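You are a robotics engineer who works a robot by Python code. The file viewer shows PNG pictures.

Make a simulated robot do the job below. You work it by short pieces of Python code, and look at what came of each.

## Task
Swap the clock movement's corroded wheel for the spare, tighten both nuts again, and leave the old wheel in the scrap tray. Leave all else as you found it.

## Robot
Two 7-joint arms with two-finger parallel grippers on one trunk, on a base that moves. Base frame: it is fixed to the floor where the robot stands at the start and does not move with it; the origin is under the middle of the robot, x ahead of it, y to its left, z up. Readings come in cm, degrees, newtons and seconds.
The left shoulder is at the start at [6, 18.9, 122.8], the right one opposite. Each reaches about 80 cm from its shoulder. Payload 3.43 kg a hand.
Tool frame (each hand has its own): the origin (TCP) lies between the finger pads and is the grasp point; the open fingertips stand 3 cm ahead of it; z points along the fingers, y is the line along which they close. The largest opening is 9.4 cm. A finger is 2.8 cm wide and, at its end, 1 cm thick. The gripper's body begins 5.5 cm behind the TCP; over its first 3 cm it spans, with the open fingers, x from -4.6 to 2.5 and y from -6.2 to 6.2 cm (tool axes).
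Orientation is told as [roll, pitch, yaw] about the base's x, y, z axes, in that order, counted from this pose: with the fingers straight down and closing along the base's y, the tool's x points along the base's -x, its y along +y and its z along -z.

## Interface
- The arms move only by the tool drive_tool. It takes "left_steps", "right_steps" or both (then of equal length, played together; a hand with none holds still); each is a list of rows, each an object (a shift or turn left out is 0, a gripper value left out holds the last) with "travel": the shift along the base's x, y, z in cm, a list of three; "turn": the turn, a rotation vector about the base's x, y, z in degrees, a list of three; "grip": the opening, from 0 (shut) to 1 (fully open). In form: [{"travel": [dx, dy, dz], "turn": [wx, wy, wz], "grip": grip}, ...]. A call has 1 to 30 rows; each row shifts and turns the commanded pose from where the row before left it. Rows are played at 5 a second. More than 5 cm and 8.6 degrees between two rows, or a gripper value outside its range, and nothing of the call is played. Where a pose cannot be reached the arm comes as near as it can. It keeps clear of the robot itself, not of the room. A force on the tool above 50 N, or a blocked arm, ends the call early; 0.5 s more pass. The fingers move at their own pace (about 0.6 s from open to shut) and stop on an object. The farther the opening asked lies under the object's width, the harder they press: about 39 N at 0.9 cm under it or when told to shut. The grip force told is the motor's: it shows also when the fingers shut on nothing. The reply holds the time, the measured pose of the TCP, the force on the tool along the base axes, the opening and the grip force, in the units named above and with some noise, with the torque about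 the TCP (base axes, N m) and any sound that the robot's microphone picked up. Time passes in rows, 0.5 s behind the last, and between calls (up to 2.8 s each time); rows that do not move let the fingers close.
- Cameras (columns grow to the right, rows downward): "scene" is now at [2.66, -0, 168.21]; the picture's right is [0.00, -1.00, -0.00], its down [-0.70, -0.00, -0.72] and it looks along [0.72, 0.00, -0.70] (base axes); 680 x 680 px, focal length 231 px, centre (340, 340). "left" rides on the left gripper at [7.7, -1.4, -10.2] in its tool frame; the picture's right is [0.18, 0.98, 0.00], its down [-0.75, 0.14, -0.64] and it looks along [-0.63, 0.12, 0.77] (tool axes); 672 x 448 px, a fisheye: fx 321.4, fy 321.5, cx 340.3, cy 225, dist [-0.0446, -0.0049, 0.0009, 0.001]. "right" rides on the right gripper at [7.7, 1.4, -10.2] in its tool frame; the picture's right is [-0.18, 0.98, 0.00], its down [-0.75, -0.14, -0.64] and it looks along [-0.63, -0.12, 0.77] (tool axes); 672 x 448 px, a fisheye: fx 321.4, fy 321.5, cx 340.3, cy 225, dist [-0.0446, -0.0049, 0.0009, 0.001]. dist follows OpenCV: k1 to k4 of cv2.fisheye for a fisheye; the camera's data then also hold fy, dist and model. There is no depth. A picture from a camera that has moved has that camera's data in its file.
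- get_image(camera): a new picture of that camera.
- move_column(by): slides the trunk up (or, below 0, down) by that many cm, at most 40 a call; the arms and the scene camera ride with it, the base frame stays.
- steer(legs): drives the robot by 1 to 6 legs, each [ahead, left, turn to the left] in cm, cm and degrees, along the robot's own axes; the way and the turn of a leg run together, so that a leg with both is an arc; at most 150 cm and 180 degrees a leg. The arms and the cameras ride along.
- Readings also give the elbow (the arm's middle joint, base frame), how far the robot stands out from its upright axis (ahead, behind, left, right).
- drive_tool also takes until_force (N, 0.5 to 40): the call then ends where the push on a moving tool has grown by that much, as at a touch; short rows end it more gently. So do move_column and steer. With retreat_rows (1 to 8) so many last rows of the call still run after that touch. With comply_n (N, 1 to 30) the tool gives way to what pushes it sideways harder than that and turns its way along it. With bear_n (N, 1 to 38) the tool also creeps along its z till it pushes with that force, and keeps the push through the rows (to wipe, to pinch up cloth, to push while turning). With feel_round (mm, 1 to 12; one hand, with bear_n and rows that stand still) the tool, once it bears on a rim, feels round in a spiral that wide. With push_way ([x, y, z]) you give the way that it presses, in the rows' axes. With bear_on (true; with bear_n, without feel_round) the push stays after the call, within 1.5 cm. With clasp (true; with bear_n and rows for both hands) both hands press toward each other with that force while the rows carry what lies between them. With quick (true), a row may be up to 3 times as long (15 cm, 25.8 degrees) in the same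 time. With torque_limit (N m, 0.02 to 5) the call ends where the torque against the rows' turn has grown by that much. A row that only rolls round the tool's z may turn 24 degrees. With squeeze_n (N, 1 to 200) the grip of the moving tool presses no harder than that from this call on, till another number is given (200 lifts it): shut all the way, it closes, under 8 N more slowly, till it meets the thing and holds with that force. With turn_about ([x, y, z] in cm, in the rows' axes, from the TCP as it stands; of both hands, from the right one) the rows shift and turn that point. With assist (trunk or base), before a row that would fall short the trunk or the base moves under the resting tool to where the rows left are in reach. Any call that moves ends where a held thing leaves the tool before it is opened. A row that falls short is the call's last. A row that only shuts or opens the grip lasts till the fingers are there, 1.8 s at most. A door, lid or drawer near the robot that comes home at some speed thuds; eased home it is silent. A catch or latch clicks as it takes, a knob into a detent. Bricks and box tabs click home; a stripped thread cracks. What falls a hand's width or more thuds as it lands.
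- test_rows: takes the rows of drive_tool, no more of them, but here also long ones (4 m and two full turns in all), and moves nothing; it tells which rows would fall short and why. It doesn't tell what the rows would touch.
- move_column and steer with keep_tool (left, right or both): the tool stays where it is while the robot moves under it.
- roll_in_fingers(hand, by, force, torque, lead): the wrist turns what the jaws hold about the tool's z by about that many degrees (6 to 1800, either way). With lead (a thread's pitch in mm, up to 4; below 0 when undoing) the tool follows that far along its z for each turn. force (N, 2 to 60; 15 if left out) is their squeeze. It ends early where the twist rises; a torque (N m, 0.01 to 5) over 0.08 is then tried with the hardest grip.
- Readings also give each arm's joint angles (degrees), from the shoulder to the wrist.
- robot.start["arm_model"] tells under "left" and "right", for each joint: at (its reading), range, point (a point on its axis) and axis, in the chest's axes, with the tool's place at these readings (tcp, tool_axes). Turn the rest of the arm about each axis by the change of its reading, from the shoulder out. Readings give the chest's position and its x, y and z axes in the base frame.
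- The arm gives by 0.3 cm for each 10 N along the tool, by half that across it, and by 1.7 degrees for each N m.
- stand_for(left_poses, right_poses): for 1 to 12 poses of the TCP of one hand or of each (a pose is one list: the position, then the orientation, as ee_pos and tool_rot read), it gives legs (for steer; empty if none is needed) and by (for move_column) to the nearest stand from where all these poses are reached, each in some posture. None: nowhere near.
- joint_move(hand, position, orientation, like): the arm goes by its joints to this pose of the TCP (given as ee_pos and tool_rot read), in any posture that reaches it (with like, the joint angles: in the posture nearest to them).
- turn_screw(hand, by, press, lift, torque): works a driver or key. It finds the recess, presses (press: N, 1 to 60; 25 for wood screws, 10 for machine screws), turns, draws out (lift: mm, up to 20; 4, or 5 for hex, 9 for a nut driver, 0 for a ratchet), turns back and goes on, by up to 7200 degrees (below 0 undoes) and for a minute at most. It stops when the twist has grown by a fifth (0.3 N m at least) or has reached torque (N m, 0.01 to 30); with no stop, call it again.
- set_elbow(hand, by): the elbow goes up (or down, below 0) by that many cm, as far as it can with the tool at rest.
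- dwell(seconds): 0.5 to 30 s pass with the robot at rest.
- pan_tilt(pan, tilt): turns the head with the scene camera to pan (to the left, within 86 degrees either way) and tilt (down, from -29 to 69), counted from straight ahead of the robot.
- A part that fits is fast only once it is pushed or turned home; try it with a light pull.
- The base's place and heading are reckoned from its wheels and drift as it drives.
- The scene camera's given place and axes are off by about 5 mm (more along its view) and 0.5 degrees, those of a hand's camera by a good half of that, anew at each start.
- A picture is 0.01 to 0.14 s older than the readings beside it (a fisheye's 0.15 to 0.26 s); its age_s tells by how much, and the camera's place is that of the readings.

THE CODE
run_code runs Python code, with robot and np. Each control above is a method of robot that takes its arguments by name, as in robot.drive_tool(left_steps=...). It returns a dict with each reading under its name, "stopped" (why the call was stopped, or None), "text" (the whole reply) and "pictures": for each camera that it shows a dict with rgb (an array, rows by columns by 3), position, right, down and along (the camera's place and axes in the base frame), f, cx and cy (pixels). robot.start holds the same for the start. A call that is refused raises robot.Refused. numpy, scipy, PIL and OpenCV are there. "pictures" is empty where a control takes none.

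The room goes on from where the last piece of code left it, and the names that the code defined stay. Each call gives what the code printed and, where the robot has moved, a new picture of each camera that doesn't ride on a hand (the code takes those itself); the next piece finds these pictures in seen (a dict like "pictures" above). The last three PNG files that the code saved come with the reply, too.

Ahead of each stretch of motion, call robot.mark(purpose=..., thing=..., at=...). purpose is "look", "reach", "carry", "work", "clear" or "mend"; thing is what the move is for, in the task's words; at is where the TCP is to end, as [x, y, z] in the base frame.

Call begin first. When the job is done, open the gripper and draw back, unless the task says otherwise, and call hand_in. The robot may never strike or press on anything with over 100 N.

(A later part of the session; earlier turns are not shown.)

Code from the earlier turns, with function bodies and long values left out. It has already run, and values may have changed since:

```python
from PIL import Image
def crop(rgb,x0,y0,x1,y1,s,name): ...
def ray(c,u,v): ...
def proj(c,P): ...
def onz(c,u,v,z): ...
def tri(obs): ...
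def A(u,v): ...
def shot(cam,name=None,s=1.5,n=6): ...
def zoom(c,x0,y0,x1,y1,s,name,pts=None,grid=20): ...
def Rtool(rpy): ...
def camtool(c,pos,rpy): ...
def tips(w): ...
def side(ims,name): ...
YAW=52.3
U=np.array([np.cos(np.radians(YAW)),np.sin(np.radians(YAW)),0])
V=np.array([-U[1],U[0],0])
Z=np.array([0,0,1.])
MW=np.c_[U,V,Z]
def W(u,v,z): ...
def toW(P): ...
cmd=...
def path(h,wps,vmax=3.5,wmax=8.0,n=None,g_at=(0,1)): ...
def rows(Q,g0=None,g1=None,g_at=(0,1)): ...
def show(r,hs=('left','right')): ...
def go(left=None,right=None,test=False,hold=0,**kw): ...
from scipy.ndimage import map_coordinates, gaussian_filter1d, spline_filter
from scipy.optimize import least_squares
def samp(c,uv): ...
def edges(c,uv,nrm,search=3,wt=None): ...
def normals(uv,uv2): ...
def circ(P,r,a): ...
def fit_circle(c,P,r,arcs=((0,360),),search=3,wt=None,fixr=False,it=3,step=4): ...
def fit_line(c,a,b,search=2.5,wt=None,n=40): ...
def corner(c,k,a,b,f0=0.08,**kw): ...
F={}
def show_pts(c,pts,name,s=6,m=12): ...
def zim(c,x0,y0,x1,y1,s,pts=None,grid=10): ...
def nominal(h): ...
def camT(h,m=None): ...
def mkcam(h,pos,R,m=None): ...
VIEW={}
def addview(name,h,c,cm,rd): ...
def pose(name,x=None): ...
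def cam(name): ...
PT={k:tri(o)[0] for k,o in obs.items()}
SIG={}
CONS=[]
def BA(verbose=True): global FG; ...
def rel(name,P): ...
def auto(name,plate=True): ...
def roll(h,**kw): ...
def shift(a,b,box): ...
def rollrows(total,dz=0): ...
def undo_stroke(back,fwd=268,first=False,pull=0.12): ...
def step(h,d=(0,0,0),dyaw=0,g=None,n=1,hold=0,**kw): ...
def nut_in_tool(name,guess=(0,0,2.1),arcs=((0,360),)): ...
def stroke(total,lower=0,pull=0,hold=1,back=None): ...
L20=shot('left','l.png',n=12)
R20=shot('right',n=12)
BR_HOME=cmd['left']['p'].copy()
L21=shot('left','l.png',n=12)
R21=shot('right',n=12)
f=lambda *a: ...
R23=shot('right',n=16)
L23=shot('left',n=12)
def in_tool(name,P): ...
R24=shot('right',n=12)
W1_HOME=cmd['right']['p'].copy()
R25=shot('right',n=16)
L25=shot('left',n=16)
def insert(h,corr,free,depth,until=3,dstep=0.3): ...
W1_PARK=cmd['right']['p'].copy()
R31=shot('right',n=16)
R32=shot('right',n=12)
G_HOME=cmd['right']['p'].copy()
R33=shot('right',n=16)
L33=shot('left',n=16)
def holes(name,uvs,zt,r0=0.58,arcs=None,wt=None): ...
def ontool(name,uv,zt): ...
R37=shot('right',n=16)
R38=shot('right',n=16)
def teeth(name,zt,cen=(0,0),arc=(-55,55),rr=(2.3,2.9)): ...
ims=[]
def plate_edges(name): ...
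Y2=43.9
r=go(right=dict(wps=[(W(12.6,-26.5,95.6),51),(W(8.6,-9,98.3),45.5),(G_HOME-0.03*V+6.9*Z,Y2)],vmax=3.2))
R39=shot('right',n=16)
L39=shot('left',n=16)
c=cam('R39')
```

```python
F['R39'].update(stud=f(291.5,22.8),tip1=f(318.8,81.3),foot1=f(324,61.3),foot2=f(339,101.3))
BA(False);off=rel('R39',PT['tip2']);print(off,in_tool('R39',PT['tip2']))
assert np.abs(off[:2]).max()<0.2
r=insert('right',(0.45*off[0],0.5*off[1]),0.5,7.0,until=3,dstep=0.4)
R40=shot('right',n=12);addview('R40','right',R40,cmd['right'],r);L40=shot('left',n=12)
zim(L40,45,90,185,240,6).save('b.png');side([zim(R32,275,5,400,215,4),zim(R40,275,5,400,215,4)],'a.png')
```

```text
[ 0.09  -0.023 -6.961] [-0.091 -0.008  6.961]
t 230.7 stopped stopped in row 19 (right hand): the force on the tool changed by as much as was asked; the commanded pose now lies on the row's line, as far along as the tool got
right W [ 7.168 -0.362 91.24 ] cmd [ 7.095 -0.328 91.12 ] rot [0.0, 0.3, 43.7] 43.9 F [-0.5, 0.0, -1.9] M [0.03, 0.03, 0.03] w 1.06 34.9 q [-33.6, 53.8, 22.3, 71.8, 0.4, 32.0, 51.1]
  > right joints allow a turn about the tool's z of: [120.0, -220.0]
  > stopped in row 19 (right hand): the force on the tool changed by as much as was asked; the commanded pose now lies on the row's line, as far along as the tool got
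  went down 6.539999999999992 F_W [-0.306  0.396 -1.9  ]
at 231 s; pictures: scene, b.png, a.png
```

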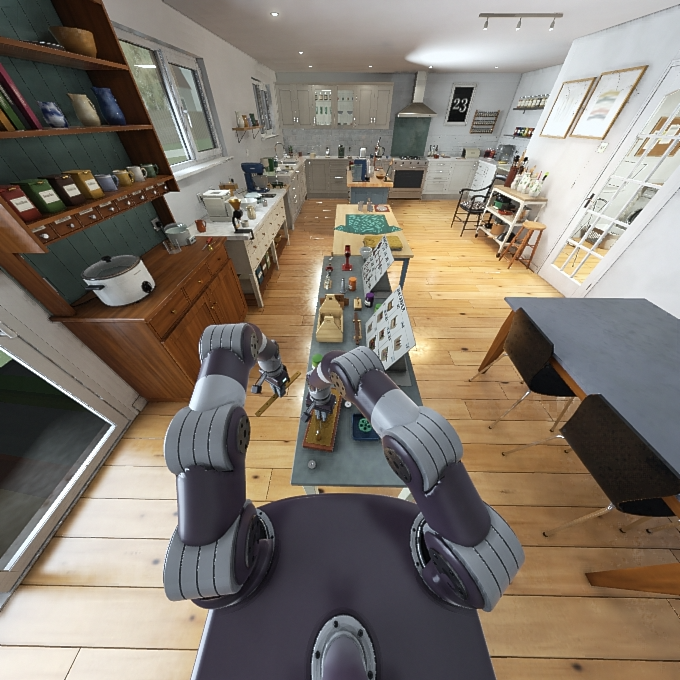

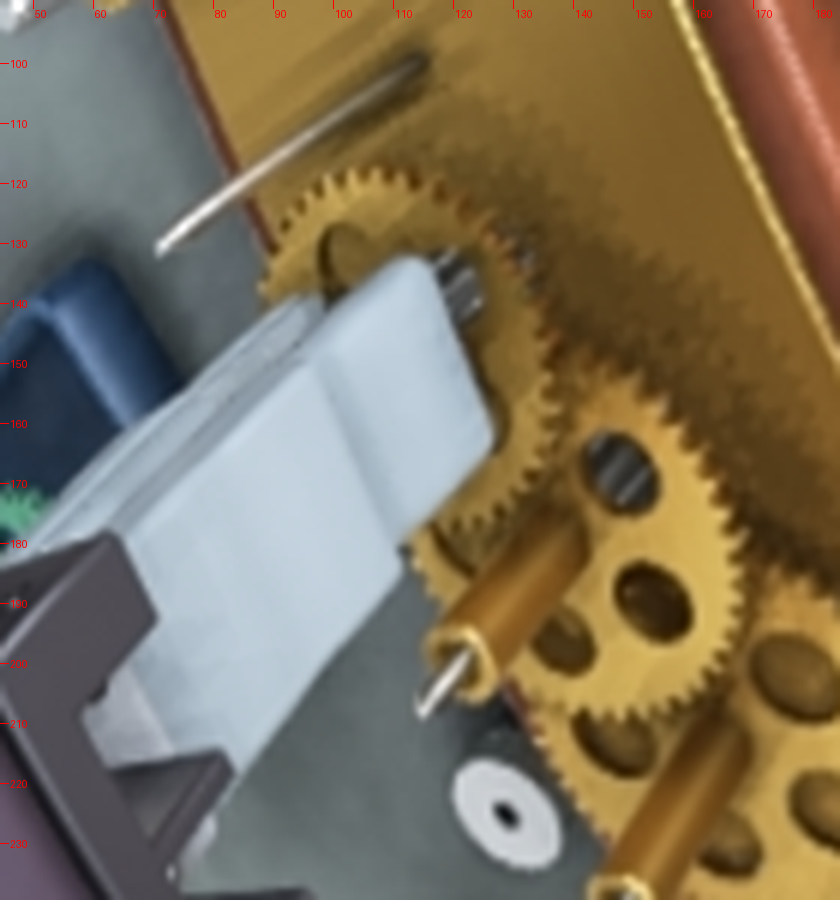

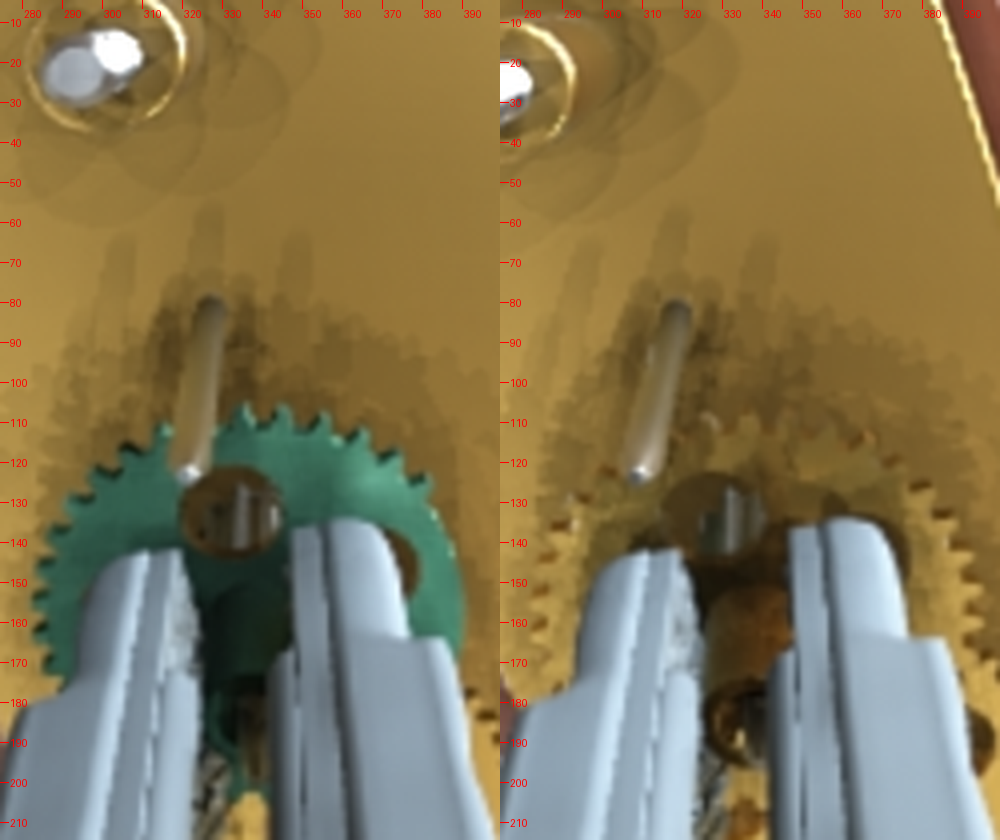

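```python
r=step('right',(0,0,-0.38),n=3,hold=3)
R41=shot('right',n=12);addview('R41','right',R41,cmd['right'],r);L41=shot('left',n=12)
side([zim(L25,80,105,150,185,7),zim(L41,80,105,150,185,7)],'b.png')
```

```text
t 231.9 stopped None
right W [ 6.994 -0.383 90.81 ] cmd [ 7.095 -0.328 90.74 ] rot [0.0, 0.3, 43.7] 43.9 F [0.2, -0.4, 2.5] M [0.01, 0.02, -0.03] w 1.06 34.8 q [-33.6, 54.4, 22.3, 71.4, 0.4, 31.9, 51.1]
  > right joints allow a turn about the tool's z of: [120.0, -220.0]
  F_W [-0.706  0.162  2.25 ] M_W [ 0.022  0.004 -0.03 ]
at 232 s; pictures: scene, b.png
```

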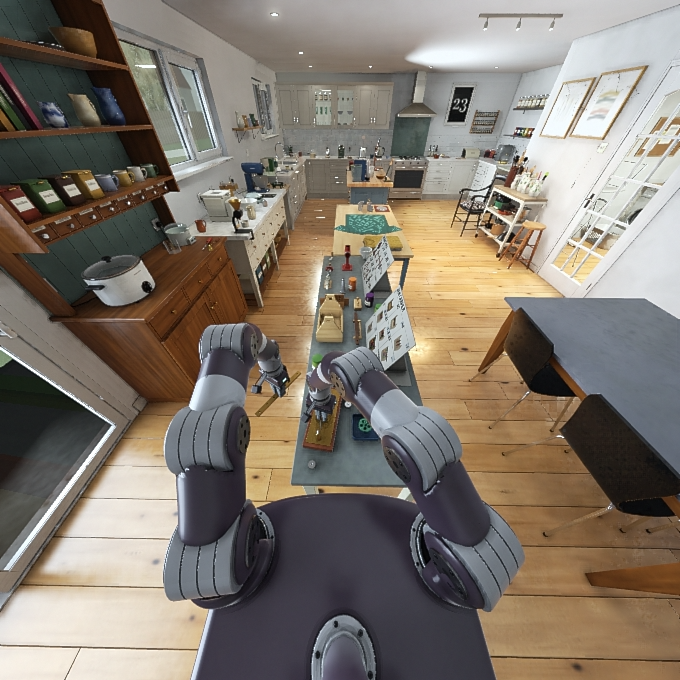

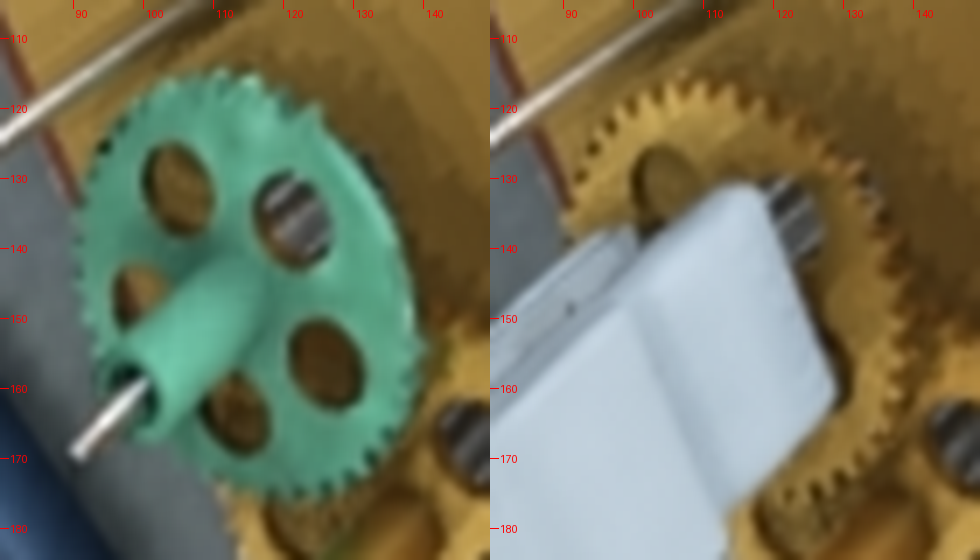

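```python
robot.mark(purpose='clear',thing='spare wheel',at=list(cmd['right']['p']+4*Z))
r=step('right',g=0.24)
robot.mark(purpose='reach',thing='overlapping wheel',at=list(W1_PARK))
r=go(right=dict(wps=[(cmd['right']['p']+2.5*Z,Y2),(cmd['right']['p']+4.4*Z-0.15*V,Y2),(W(7.0,-7,95.8),46),(W(6.6,-24,94.8),51),(W1_PARK+3.6*Z,YAW)],vmax=3.2))
R42=shot('right',n=16);addview('R42','right',R42,cmd['right'],r);L42=shot('left',n=16)
zim(R42,280,85,400,200,7).save('a.png');side([zim(L25,60,95,170,215,5),zim(L42,60,95,170,215,5)],'b.png')
```

```text
t 232.5 stopped None
right W [ 7.231 -0.427 90.85 ] cmd [ 7.095 -0.328 90.74 ] rot [-0.1, 0.3, 43.9] 43.9 F [-0.3, -0.1, -0.8] M [0.01, -0.01, 0.03] w 2.29 0.0 q [-33.6, 54.6, 22.3, 71.3, 0.4, 32.0, 51.1]
  > right joints allow a turn about the tool's z of: [120.0, -220.0]
  F_W [0.193 0.339 1.01 ] M_W [-0.002 -0.014  0.03 ]
t 236.2 stopped None
right W [  6.561 -30.368  93.3  ] cmd [  6.485 -30.335  93.196] rot [-0.1, 0.0, 52.0] 52.3 F [0.2, 0.2, -0.9] M [-0.02, 0.0, -0.03] w 2.29 0.1 q [6.3, 30.9, 36.7, 100.2, -0.3, 12.1, 3.4]
  > right joints allow a turn about the tool's z of: [170.0, -170.0]
at 236 s; pictures: scene, a.png, b.png
```

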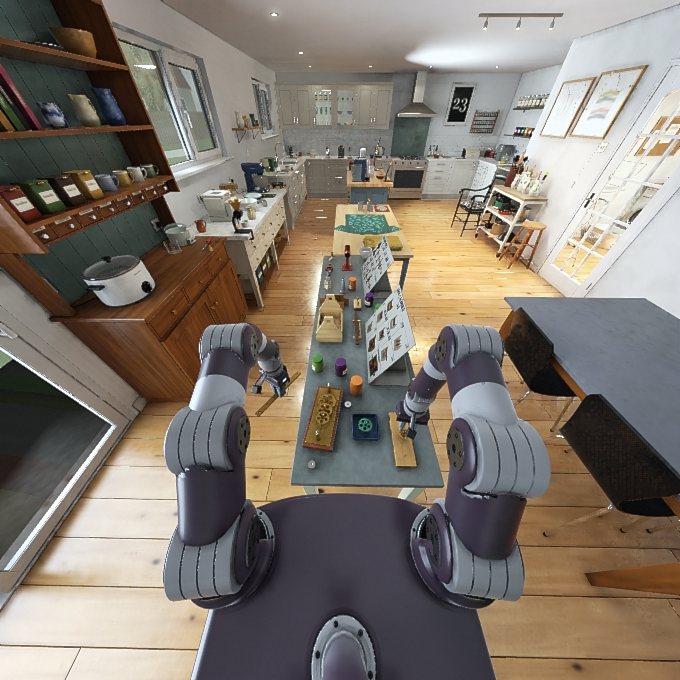

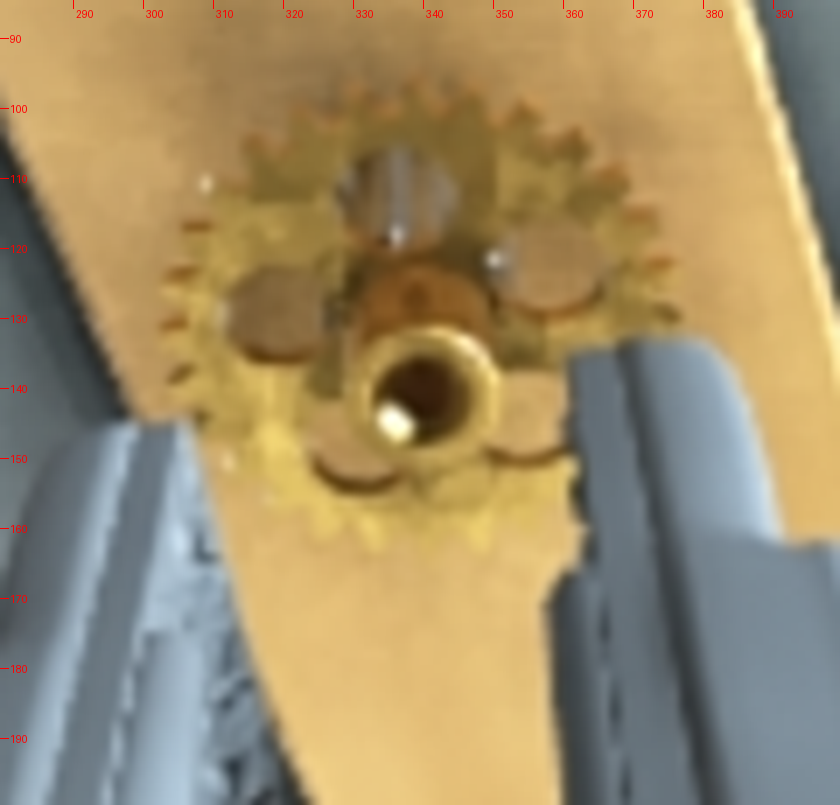

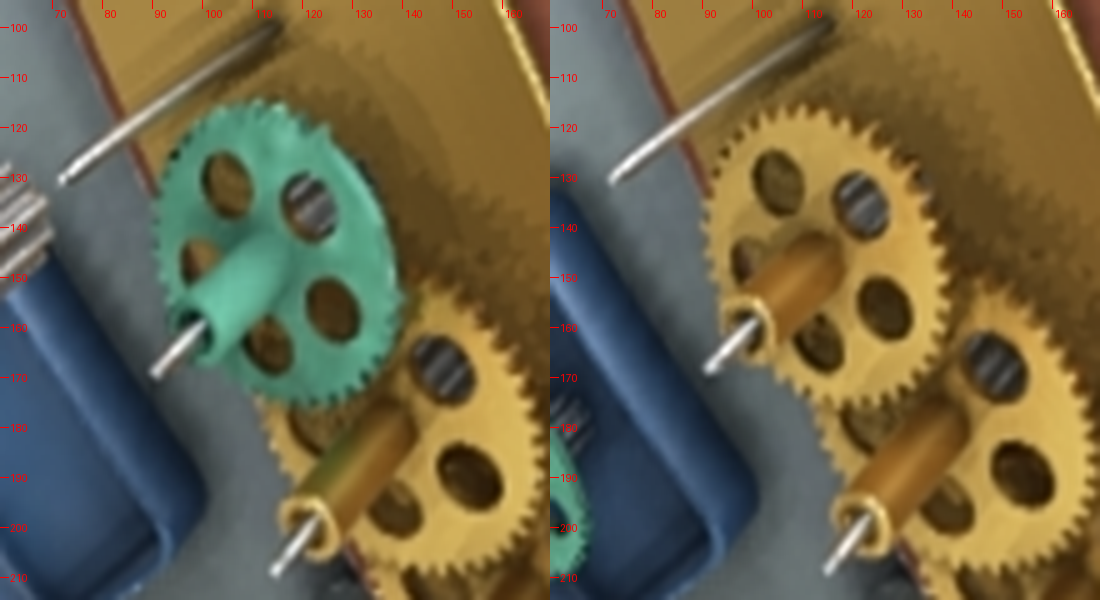

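```python
print(ontool('R42',(339.6,141.2),5.5))
r=go(right=dict(wps=[(W1_PARK+0.04*V+0.02*Z,YAW)],g=0.22,vmax=1.4))
R43=shot('right',n=16);addview('R43','right',R43,cmd['right'],r)
side([zim(R23,285,105,390,210,5),zim(R43,285,105,390,210,5)],'a.png')
```

```text
[0.028 0.055 5.5  ]
t 237.8 stopped None
right W [  6.607 -30.231  89.71 ] cmd [  6.485 -30.295  89.616] rot [-0.1, 0.2, 52.2] 52.3 F [0.2, 0.3, 0.9] M [0.02, 0.04, 0.02] w 2.04 0.4 q [6.4, 37.1, 38.1, 95.9, -0.4, 9.0, 3.4]
  > right joints allow a turn about the tool's z of: [170.0, -170.0]
at 238 s; pictures: scene, a.png
```

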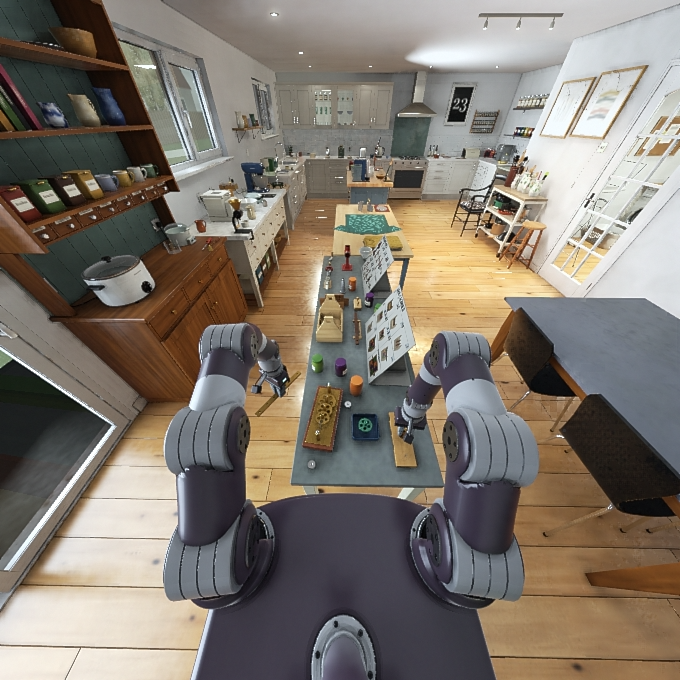

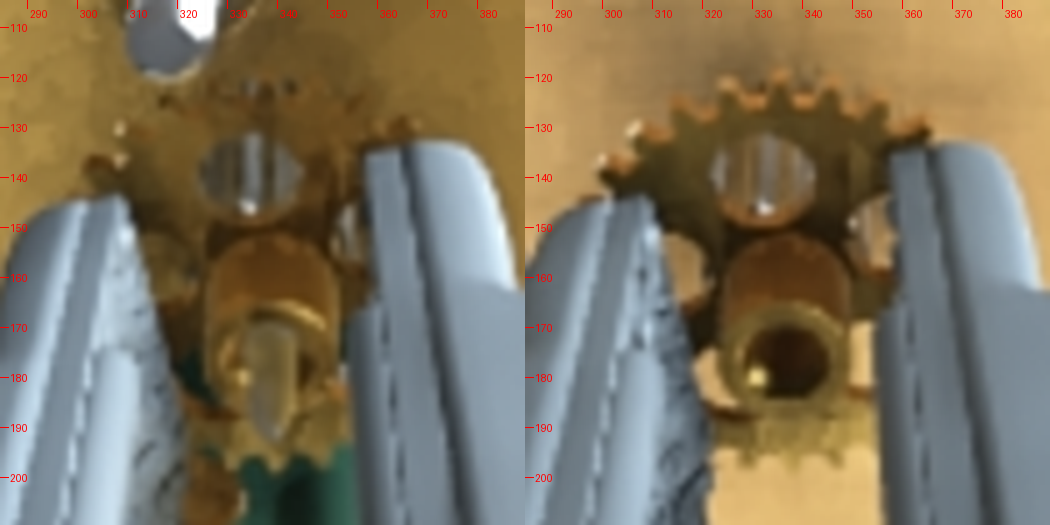

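```python
d=-0.04*V
r=robot.drive_tool(right_steps=[{'travel':[float(x) for x in d]},{'grip':0.03},{},{}]);cmd['right']['p']=cmd['right']['p']+d;cmd['right']['g']=0.03;show(r,('right',));print(np.array(r['right_mean force'])@MW)
assert np.abs(r['right_mean force']).max()<4
robot.mark(purpose='carry',thing='overlapping wheel',at=list(W1_HOME))
r=step('right',(0,0,2.6),n=6,until_force=4)
assert r['stopped'] is None
r=go(right=dict(wps=[(W(6.2,-27,96.2),YAW),(W(4.4,-9,98.8),YAW),(W1_HOME-0.03*V+6.8*Z,YAW)],vmax=3.2))
R44=shot('right',n=16);addview('R44','right',R44,cmd['right'],r);L44=shot('left',n=16)
side([zim(R25,280,40,400,200,5),zim(R44,280,40,400,200,5)],'a.png')
side([zim(L25,10,105,100,200,6),zim(L44,10,105,100,200,6)],'b.png')
```

```text
t 238.9 stopped None
right W [  6.601 -30.224  89.71 ] cmd [  6.485 -30.335  89.616] rot [-0.1, 0.3, 52.2] 52.3 F [-0.4, 0.4, 0.1] M [0.02, 0.03, -0.02] w 1.1 33.5 q [6.3, 37.1, 38.1, 95.9, -0.4, 9.1, 3.5]
  > right joints allow a turn about the tool's z of: [170.0, -170.0]
[-0.179 -0.063 -0.4  ]
t 240.5 stopped None
right W [  6.403 -30.376  92.12 ] cmd [  6.485 -30.335  92.216] rot [-0.1, 0.3, 52.2] 52.3 F [0.2, -0.5, -0.2] M [0.02, 0.03, -0.01] w 1.1 32.6 q [6.3, 32.7, 37.1, 98.9, -0.3, 11.4, 3.5]
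  > right joints allow a turn about the tool's z of: [170.0, -170.0]
  F_W [-0.273 -0.464 -0.2  ] M_W [ 0.036  0.003 -0.01 ]
t 243.8 stopped None
right W [ 3.875 -0.304 98.27 ] cmd [ 3.83 -0.29 98.18] rot [-0.1, 0.3, 52.2] 52.3 F [-0.8, -0.4, -1.0] M [0.02, -0.05, 0.03] w 1.1 33.2 q [-36.5, 39.8, 24.1, 81.6, 0.1, 34.7, 45.9]
  > right joints allow a turn about the tool's z of: [120.0, -210.0]
at 244 s; pictures: scene, a.png, b.png
```

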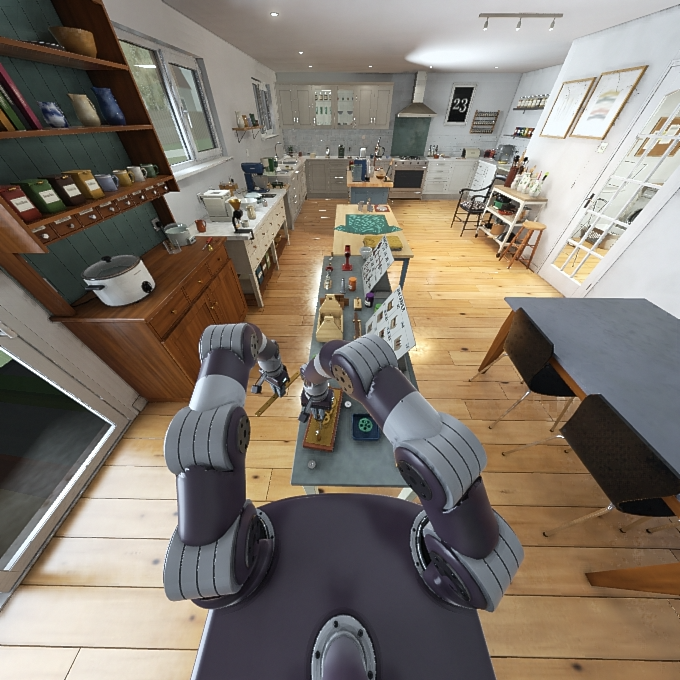

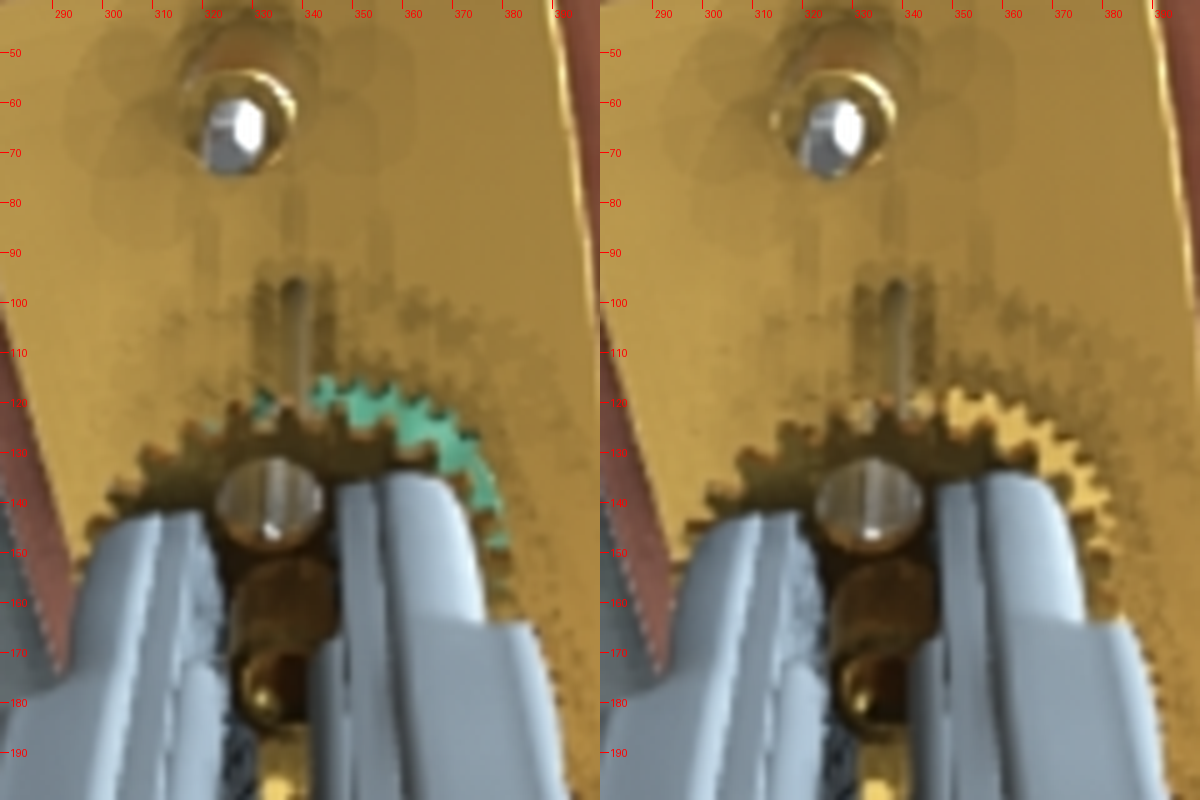

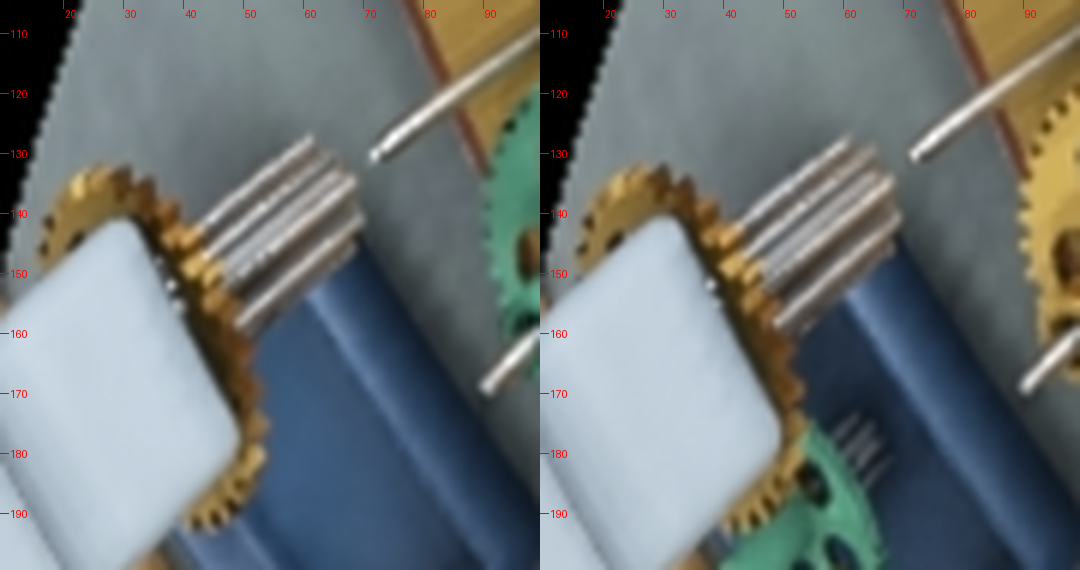

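```python
r=insert('right',(0,0),0.5,6.8,until=4,dstep=0.4)
R45=shot('right',n=12);addview('R45','right',R45,cmd['right'],r);L45=shot('left',n=12)
side([zim(R24,280,80,400,220,4),zim(R45,280,80,400,220,4)],'a.png')
side([zim(L23,60,75,150,185,6),zim(L45,60,75,150,185,6)],'b.png')
```

```text
t 247.9 stopped None
right W [ 3.924 -0.253 91.49 ] cmd [ 3.83 -0.29 91.38] rot [-0.1, 0.2, 52.2] 52.3 F [0.9, -0.6, -0.3] M [-0.01, -0.02, -0.01] w 1.1 33.8 q [-36.6, 49.0, 26.2, 76.5, 0.1, 28.4, 45.9]
  > right joints allow a turn about the tool's z of: [120.0, -210.0]
  went down 6.799999999999997 F_W [ 0.076 -1.079 -0.3  ]
at 248 s; pictures: scene, a.png, b.png
```

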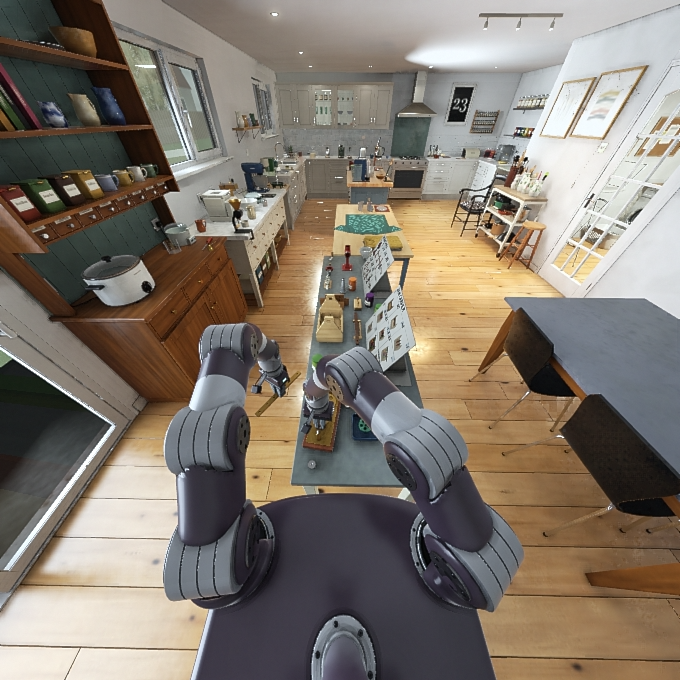

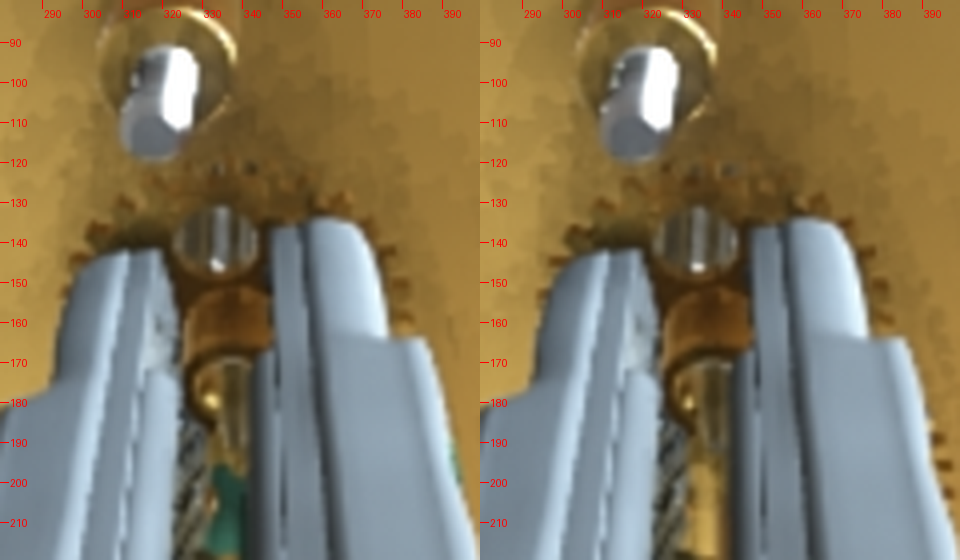

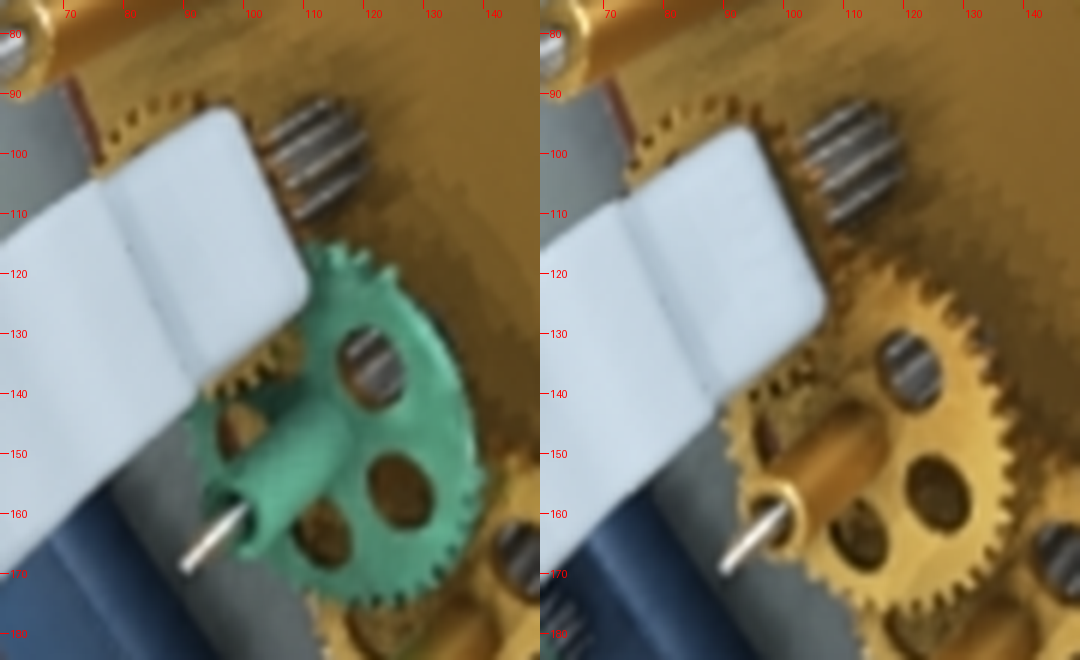

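```python
robot.mark(purpose='clear',thing='overlapping wheel',at=[80.79,-23.28,97.1])
r=step('right',g=0.24)
R46=shot('right',n=6)
robot.mark(purpose='carry',thing='bridge',at=list(BR_HOME))
REST=np.array([80.79,-23.28,97.1])
Qr=path('right',[(cmd['right']['p']+2.2*Z,YAW),(cmd['right']['p']+4.2*Z-0.15*V,YAW),(W(2.2,-7,97),55),(REST,61.6)],3.2)
Ql=path('left',[(W(10.4,4,95.5),48),(BR_HOME+2.4*Z,52.05)],2.4)
rr=rows(Qr,0.24,1.0,(0.45,1));rl=[{}]*5+rows(Ql)
n=max(len(rr),len(rl));rr+=[{}]*(n-len(rr));rl+=[{}]*(n-len(rl))
Pr=np.r_[Qr,np.repeat(Qr[-1:],n+1-len(Qr),0)];Pl=np.r_[np.repeat(Ql[:1],5,0),Ql];Pl=np.r_[Pl,np.repeat(Pl[-1:],n+1-len(Pl),0)]
gap=((Pl-Pr)[:,:3]@V);print(gap.round(1));assert gap.min()>16.5
r=robot.drive_tool(left_steps=rl,right_steps=rr)
cmd['right'].update(p=REST.copy(),yaw=61.6,g=1.0);cmd['left'].update(p=Ql[-1][:3].copy(),yaw=52.05);show(r)
L47=shot('left',n=16);addview('L47','left',L47,cmd['left'],r);R47=shot('right',n=16);addview('R47','right',R47,cmd['right'],r)
side([zim(L21,240,0,470,270,2.6,grid=20),zim(L47,240,0,470,270,2.6,grid=20)],'a.png')
side([zim(R21,535,110,650,280,5),zim(R47,535,110,650,280,5)],'b.png')
```

```text
t 248.5 stopped None
right W [ 3.968 -0.245 91.5  ] cmd [ 3.83 -0.29 91.38] rot [-0.2, 0.3, 52.2] 52.3 F [-1.4, -0.4, 0.4] M [0.01, 0.01, 0.01] w 2.3 0.1 q [-36.6, 49.1, 26.1, 76.4, 0.1, 28.7, 45.9]
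  > right joints allow a turn about the tool's z of: [120.0, -210.0]
  F_W [-0.007 -0.22   0.18 ] M_W [ 0.014 -0.002  0.01 ]
[17.3 17.3 17.4 19.1 22.9 26.1 28.4 29.4 29.7 29.4 27.7 24.9 22.8 21.9]
t 252.1 stopped None
left W [10.064 -0.184 94.77 ] cmd [10.15 -0.13 94.7 ] rot [-0.2, 0.5, 52.0] 52.0 F [0.1, -0.3, -1.9] M [0.02, -0.02, -0.01] w 1.76 39.4 q [-16.4, 43.2, 25.9, 81.1, 0.4, 30.1, 6.5]
right W [ -2.053 -22.2    97.15 ] cmd [ -1.891 -22.05   97.1  ] rot [0.2, 0.1, 61.5] 61.6 F [-0.3, -0.7, 0.7] M [-0.02, -0.03, 0.0] w 9.38 0.0 q [-12.4, 16.2, 40.8, 115.1, 1.1, 7.8, 11.4]
  > left joints allow a turn about the tool's z of: [180.0, -160.0]
  > right joints allow a turn about the tool's z of: [160.0, -180.0]
at 252 s; pictures: scene, a.png, b.png
```

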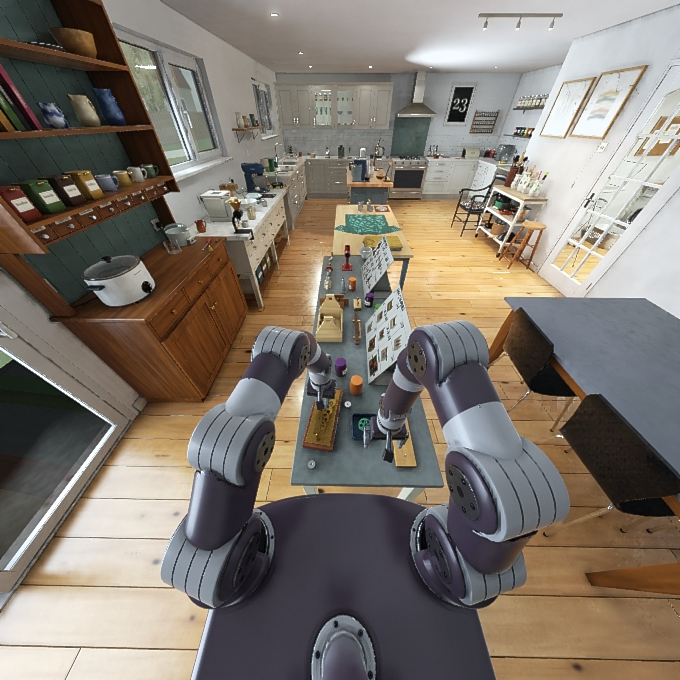

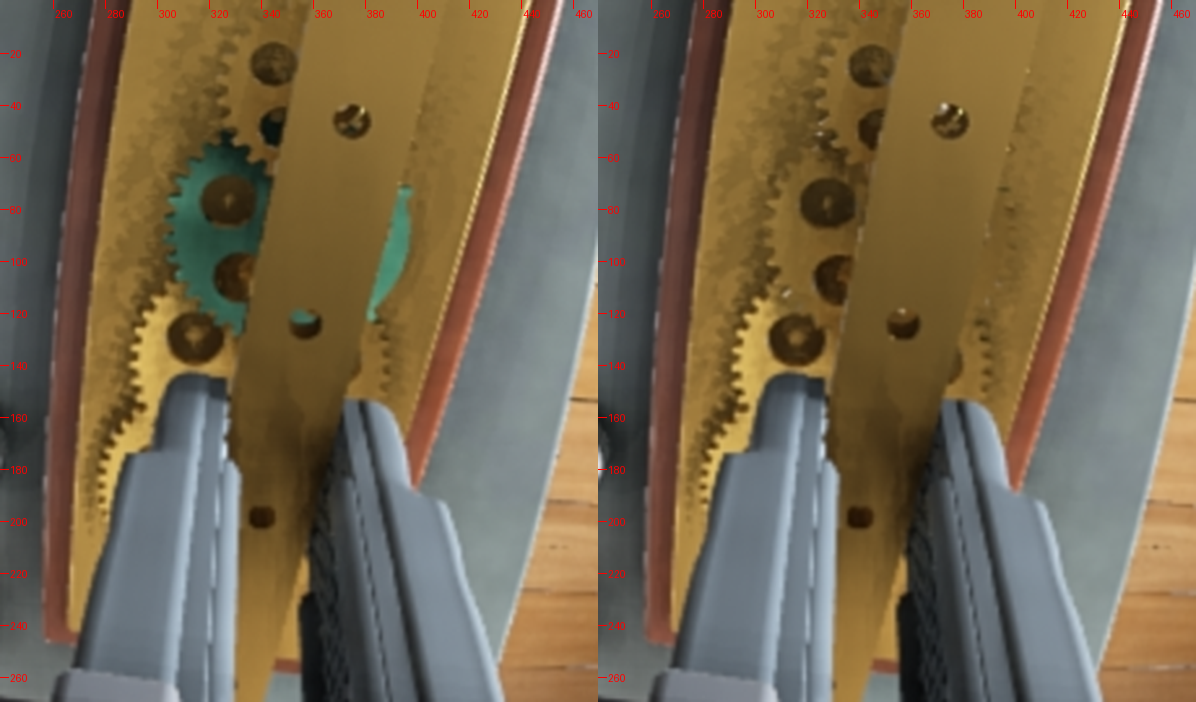

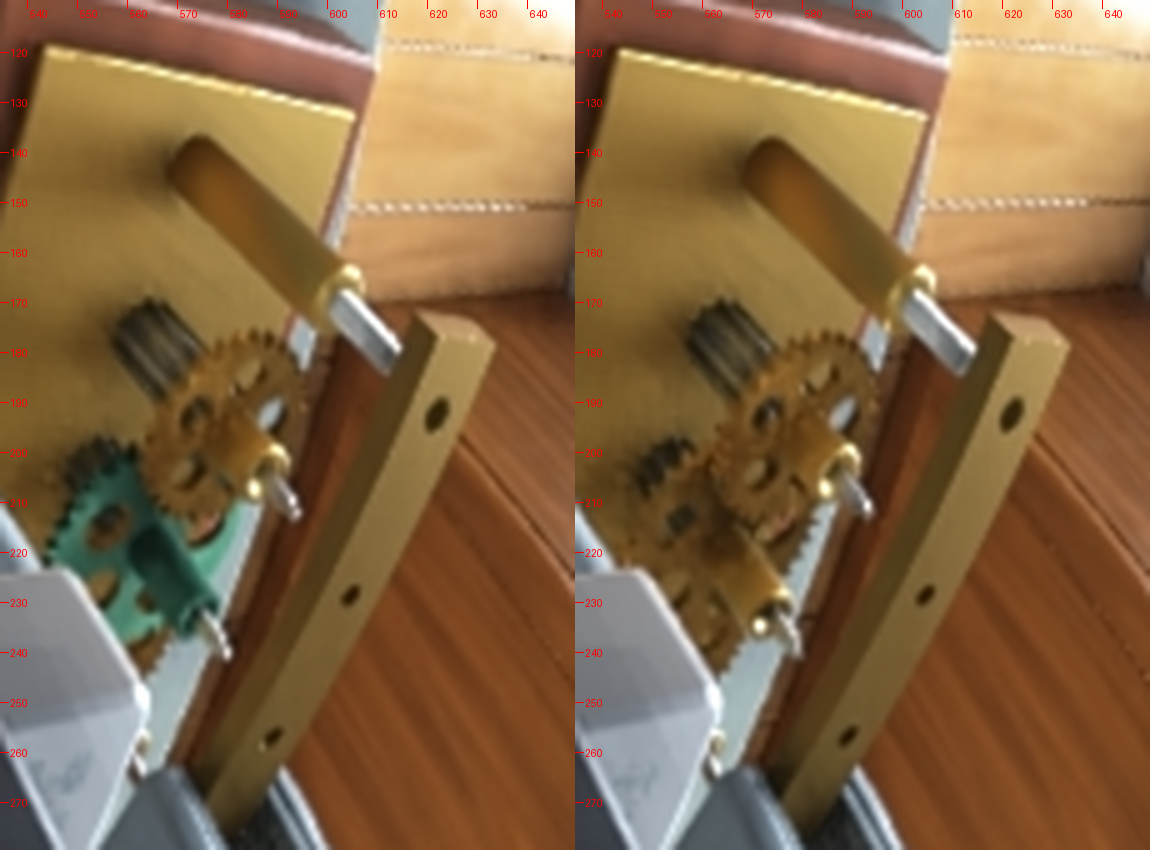

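```python
for n,b in [('w3 hole',(300,116,326,142)),('w1 hole',(332,12,352,34)),('far corner',(250,228,280,256)),('nut',(205,150,245,195)),('tray',(150,90,205,145)),('bridge hole',(346,114,368,134))]:
    try: print('L',n,shift(L21,L47,b))
    except Exception as e: print(n,'fail')
for n,b in [('stud',(596,160,612,180)),('hole',(615,184,630,200)),('tip1',(586,203,598,216)),('hole1',(598,222,611,235)),('tip2',(574,232,583,244)),('hole2',(583,250,596,263))]:
    try: print('R',n,shift(R21,R47,b))
    except Exception as e: print(n,'fail')
```

```text
L w3 hole (array([1.283, 0.812]), 0.988036045751539)
L w1 hole (array([0.018, 0.934]), 0.9887450175967972)
L far corner (array([ 0.766, -1.9  ]), 0.9109514104321111)
L nut (array([1.878, 0.64 ]), 0.9968754513108362)
L tray (array([1.801, 0.912]), 0.9666493230528835)
L bridge hole (array([ 0.021, -0.333]), 0.927087338192804)
R stud (array([-0.576,  0.179]), 0.9700665347880685)
R hole (array([ 0.051, -0.048]), 0.9962544071912418)
R tip1 (array([-0.42 ,  0.079]), 0.9344830458389533)
R hole1 (array([-0.058, -0.077]), 0.9965453922957732)
R tip2 (array([-0.323, -0.225]), 0.9255873489710426)
R hole2 (array([-0.196,  0.025]), 0.9543316233419092)
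at 252 s; pictures: none, as the robot has not moved
```

```python
def plate_lines(name):
    c=cam(name);out=[]
    for vv,u0,u1 in ((-4.70,2.2,21.5),(4.30,2.2,12.5)):
        N,e=fit_line(c,proj(c,W(u0,vv,84.72)),proj(c,W(u1,vv,84.72)),search=3,n=120)
        X=np.array([toW(onz(c,*q,84.72)) for q in e]);s=least_squares(lambda x:X[:,1]-x[0]*(X[:,0]-10.15)-x[1],[0,vv],loss='cauchy',f_scale=0.01);out.append((round(np.degrees(s.x[0]),2),round(s.x[1],3)))
    N,e=fit_line(c,proj(c,W(21.93,-4.6,84.72)),proj(c,W(21.93,-4.1,84.72)),search=3,n=10)
    return out,np.mean([toW(onz(c,*q,84.72))[0] for q in e]).round(3)
for nm in('L20','L21','L47'):
    VIEW[nm]['x']=np.zeros(6);print(nm,plate_lines(nm))
# far background gives the pure rotation
for n,b in [('cabinet',(560,280,620,340)),('floor',(500,20,600,120)),('floor2',(480,200,560,290)),('sign',(60,370,120,440)),('chair',(15,215,60,300))]:
    print(n,shift(L21,L47,b))
```

```text
L20 ([(np.float64(-0.27), np.float64(-4.671)), (np.float64(-0.18), np.float64(4.306))], np.float64(21.471))
L21 ([(np.float64(-0.26), np.float64(-4.65)), (np.float64(-0.14), np.float64(4.358))], np.float64(21.954))
L47 ([(np.float64(0.0), np.float64(-4.546)), (np.float64(0.1), np.float64(4.443))], np.float64(21.946))
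cabinet (array([1.418, 0.123]), 0.9815095271298865)
floor (array([1.276, 0.179]), 0.9870352370767045)
floor2 (array([1.613, 0.179]), 0.9952526791664892)
sign (array([0.422, 0.167]), 0.9835761110271024)
chair (array([1.582, 0.329]), 0.9958157077676041)
at 252 s; pictures: none, as the robot has not moved
```

```python
c_=0.07*V
rs=[{'travel':[float(x) for x in c_-0.2*Z],'turn':[0,0,0.22]},{'travel':[0,0,-0.2]}]+[{'travel':[0,0,-0.2]}]*10
r=robot.drive_tool(left_steps=rs,until_force=6)
cmd['left']['p']=cmd['left']['p']+c_;cmd['left']['yaw']+=0.22
cmd['left']['p'][2]=BR_HOME[2] if r['stopped'] is None else r['left_ee_pos'][2]-0.12
show(r,('left',))
L48=shot('left',n=12);addview('L48','left',L48,cmd['left'],r);R48=shot('right',n=12)
side([zim(L20,240,0,470,270,2.6,grid=20),zim(L48,240,0,470,270,2.6,grid=20)],'a.png')
side([zim(R20,535,110,650,280,5),zim(R48,535,110,650,280,5)],'b.png')
```

```text
t 254.9 stopped None
left W [10.    -0.183 92.52 ] cmd [10.15 -0.06 92.3 ] rot [-0.1, 0.4, 52.4] 52.3 F [0.0, 0.3, -1.5] M [0.01, -0.02, -0.01] w 1.76 39.0 q [-16.4, 46.4, 26.5, 79.2, 0.4, 28.0, 6.9]
  > left joints allow a turn about the tool's z of: [180.0, -160.0]
at 255 s; pictures: scene, a.png, b.png
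```

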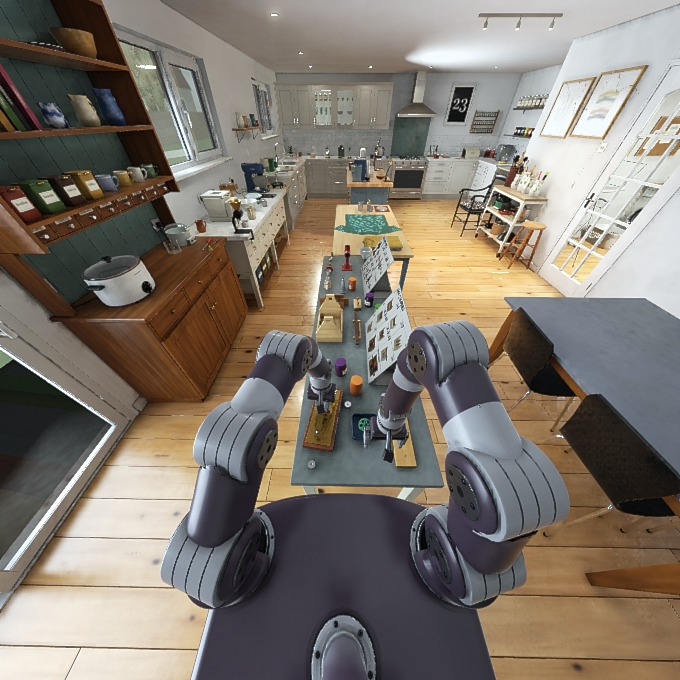

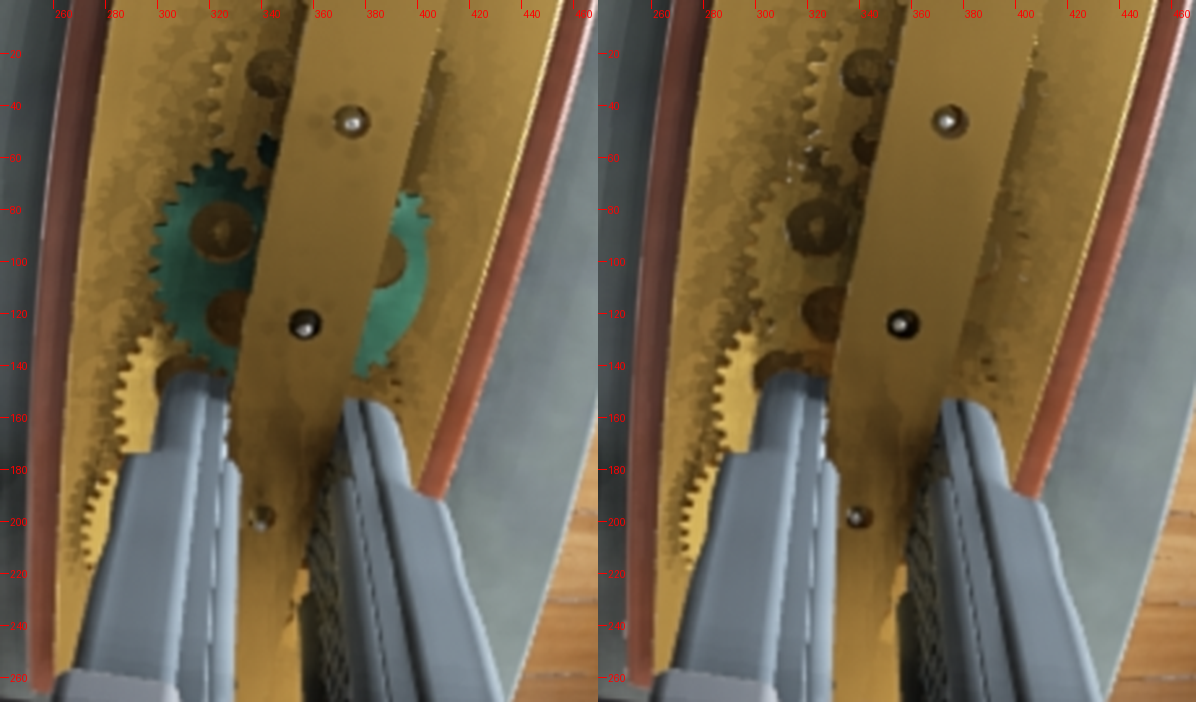

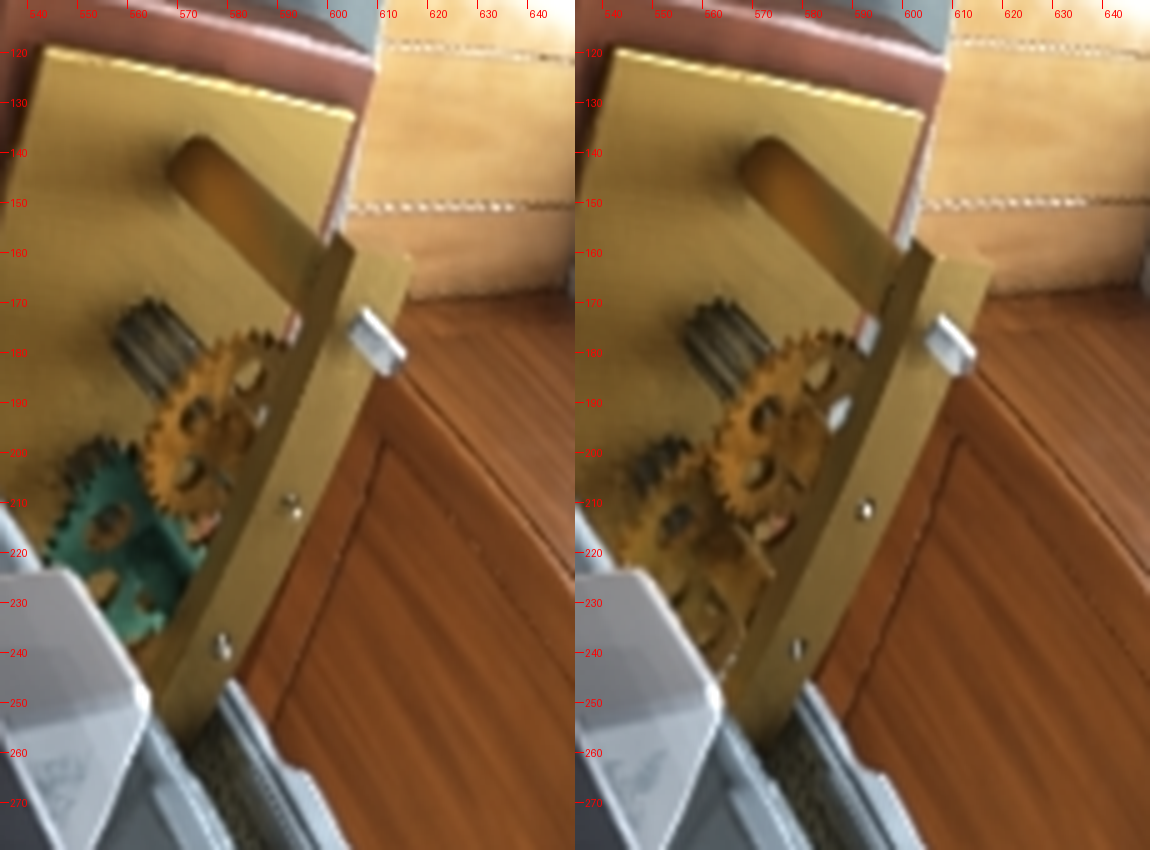

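```python
r=step('left',(0,0,-0.2),n=2,hold=3)
R49=shot('right',n=12)
side([zim(R20,560,140,630,250,6),zim(R49,560,140,630,250,6)],'b.png')
```

```text
t 255.9 stopped None
left W [ 9.994 -0.175 92.51 ] cmd [10.15 -0.06 92.1 ] rot [-0.2, 0.4, 52.3] 52.3 F [2.3, -0.7, 2.4] M [-0.2, 0.13, -0.08] w 1.76 39.0 q [-16.3, 46.5, 26.5, 79.2, 0.5, 28.0, 6.6]
  > left joints allow a turn about the tool's z of: [180.0, -160.0]
  F_W [-0.112 -1.768  2.77 ] M_W [-0.019  0.238 -0.08 ]
at 256 s; pictures: scene, b.png
```

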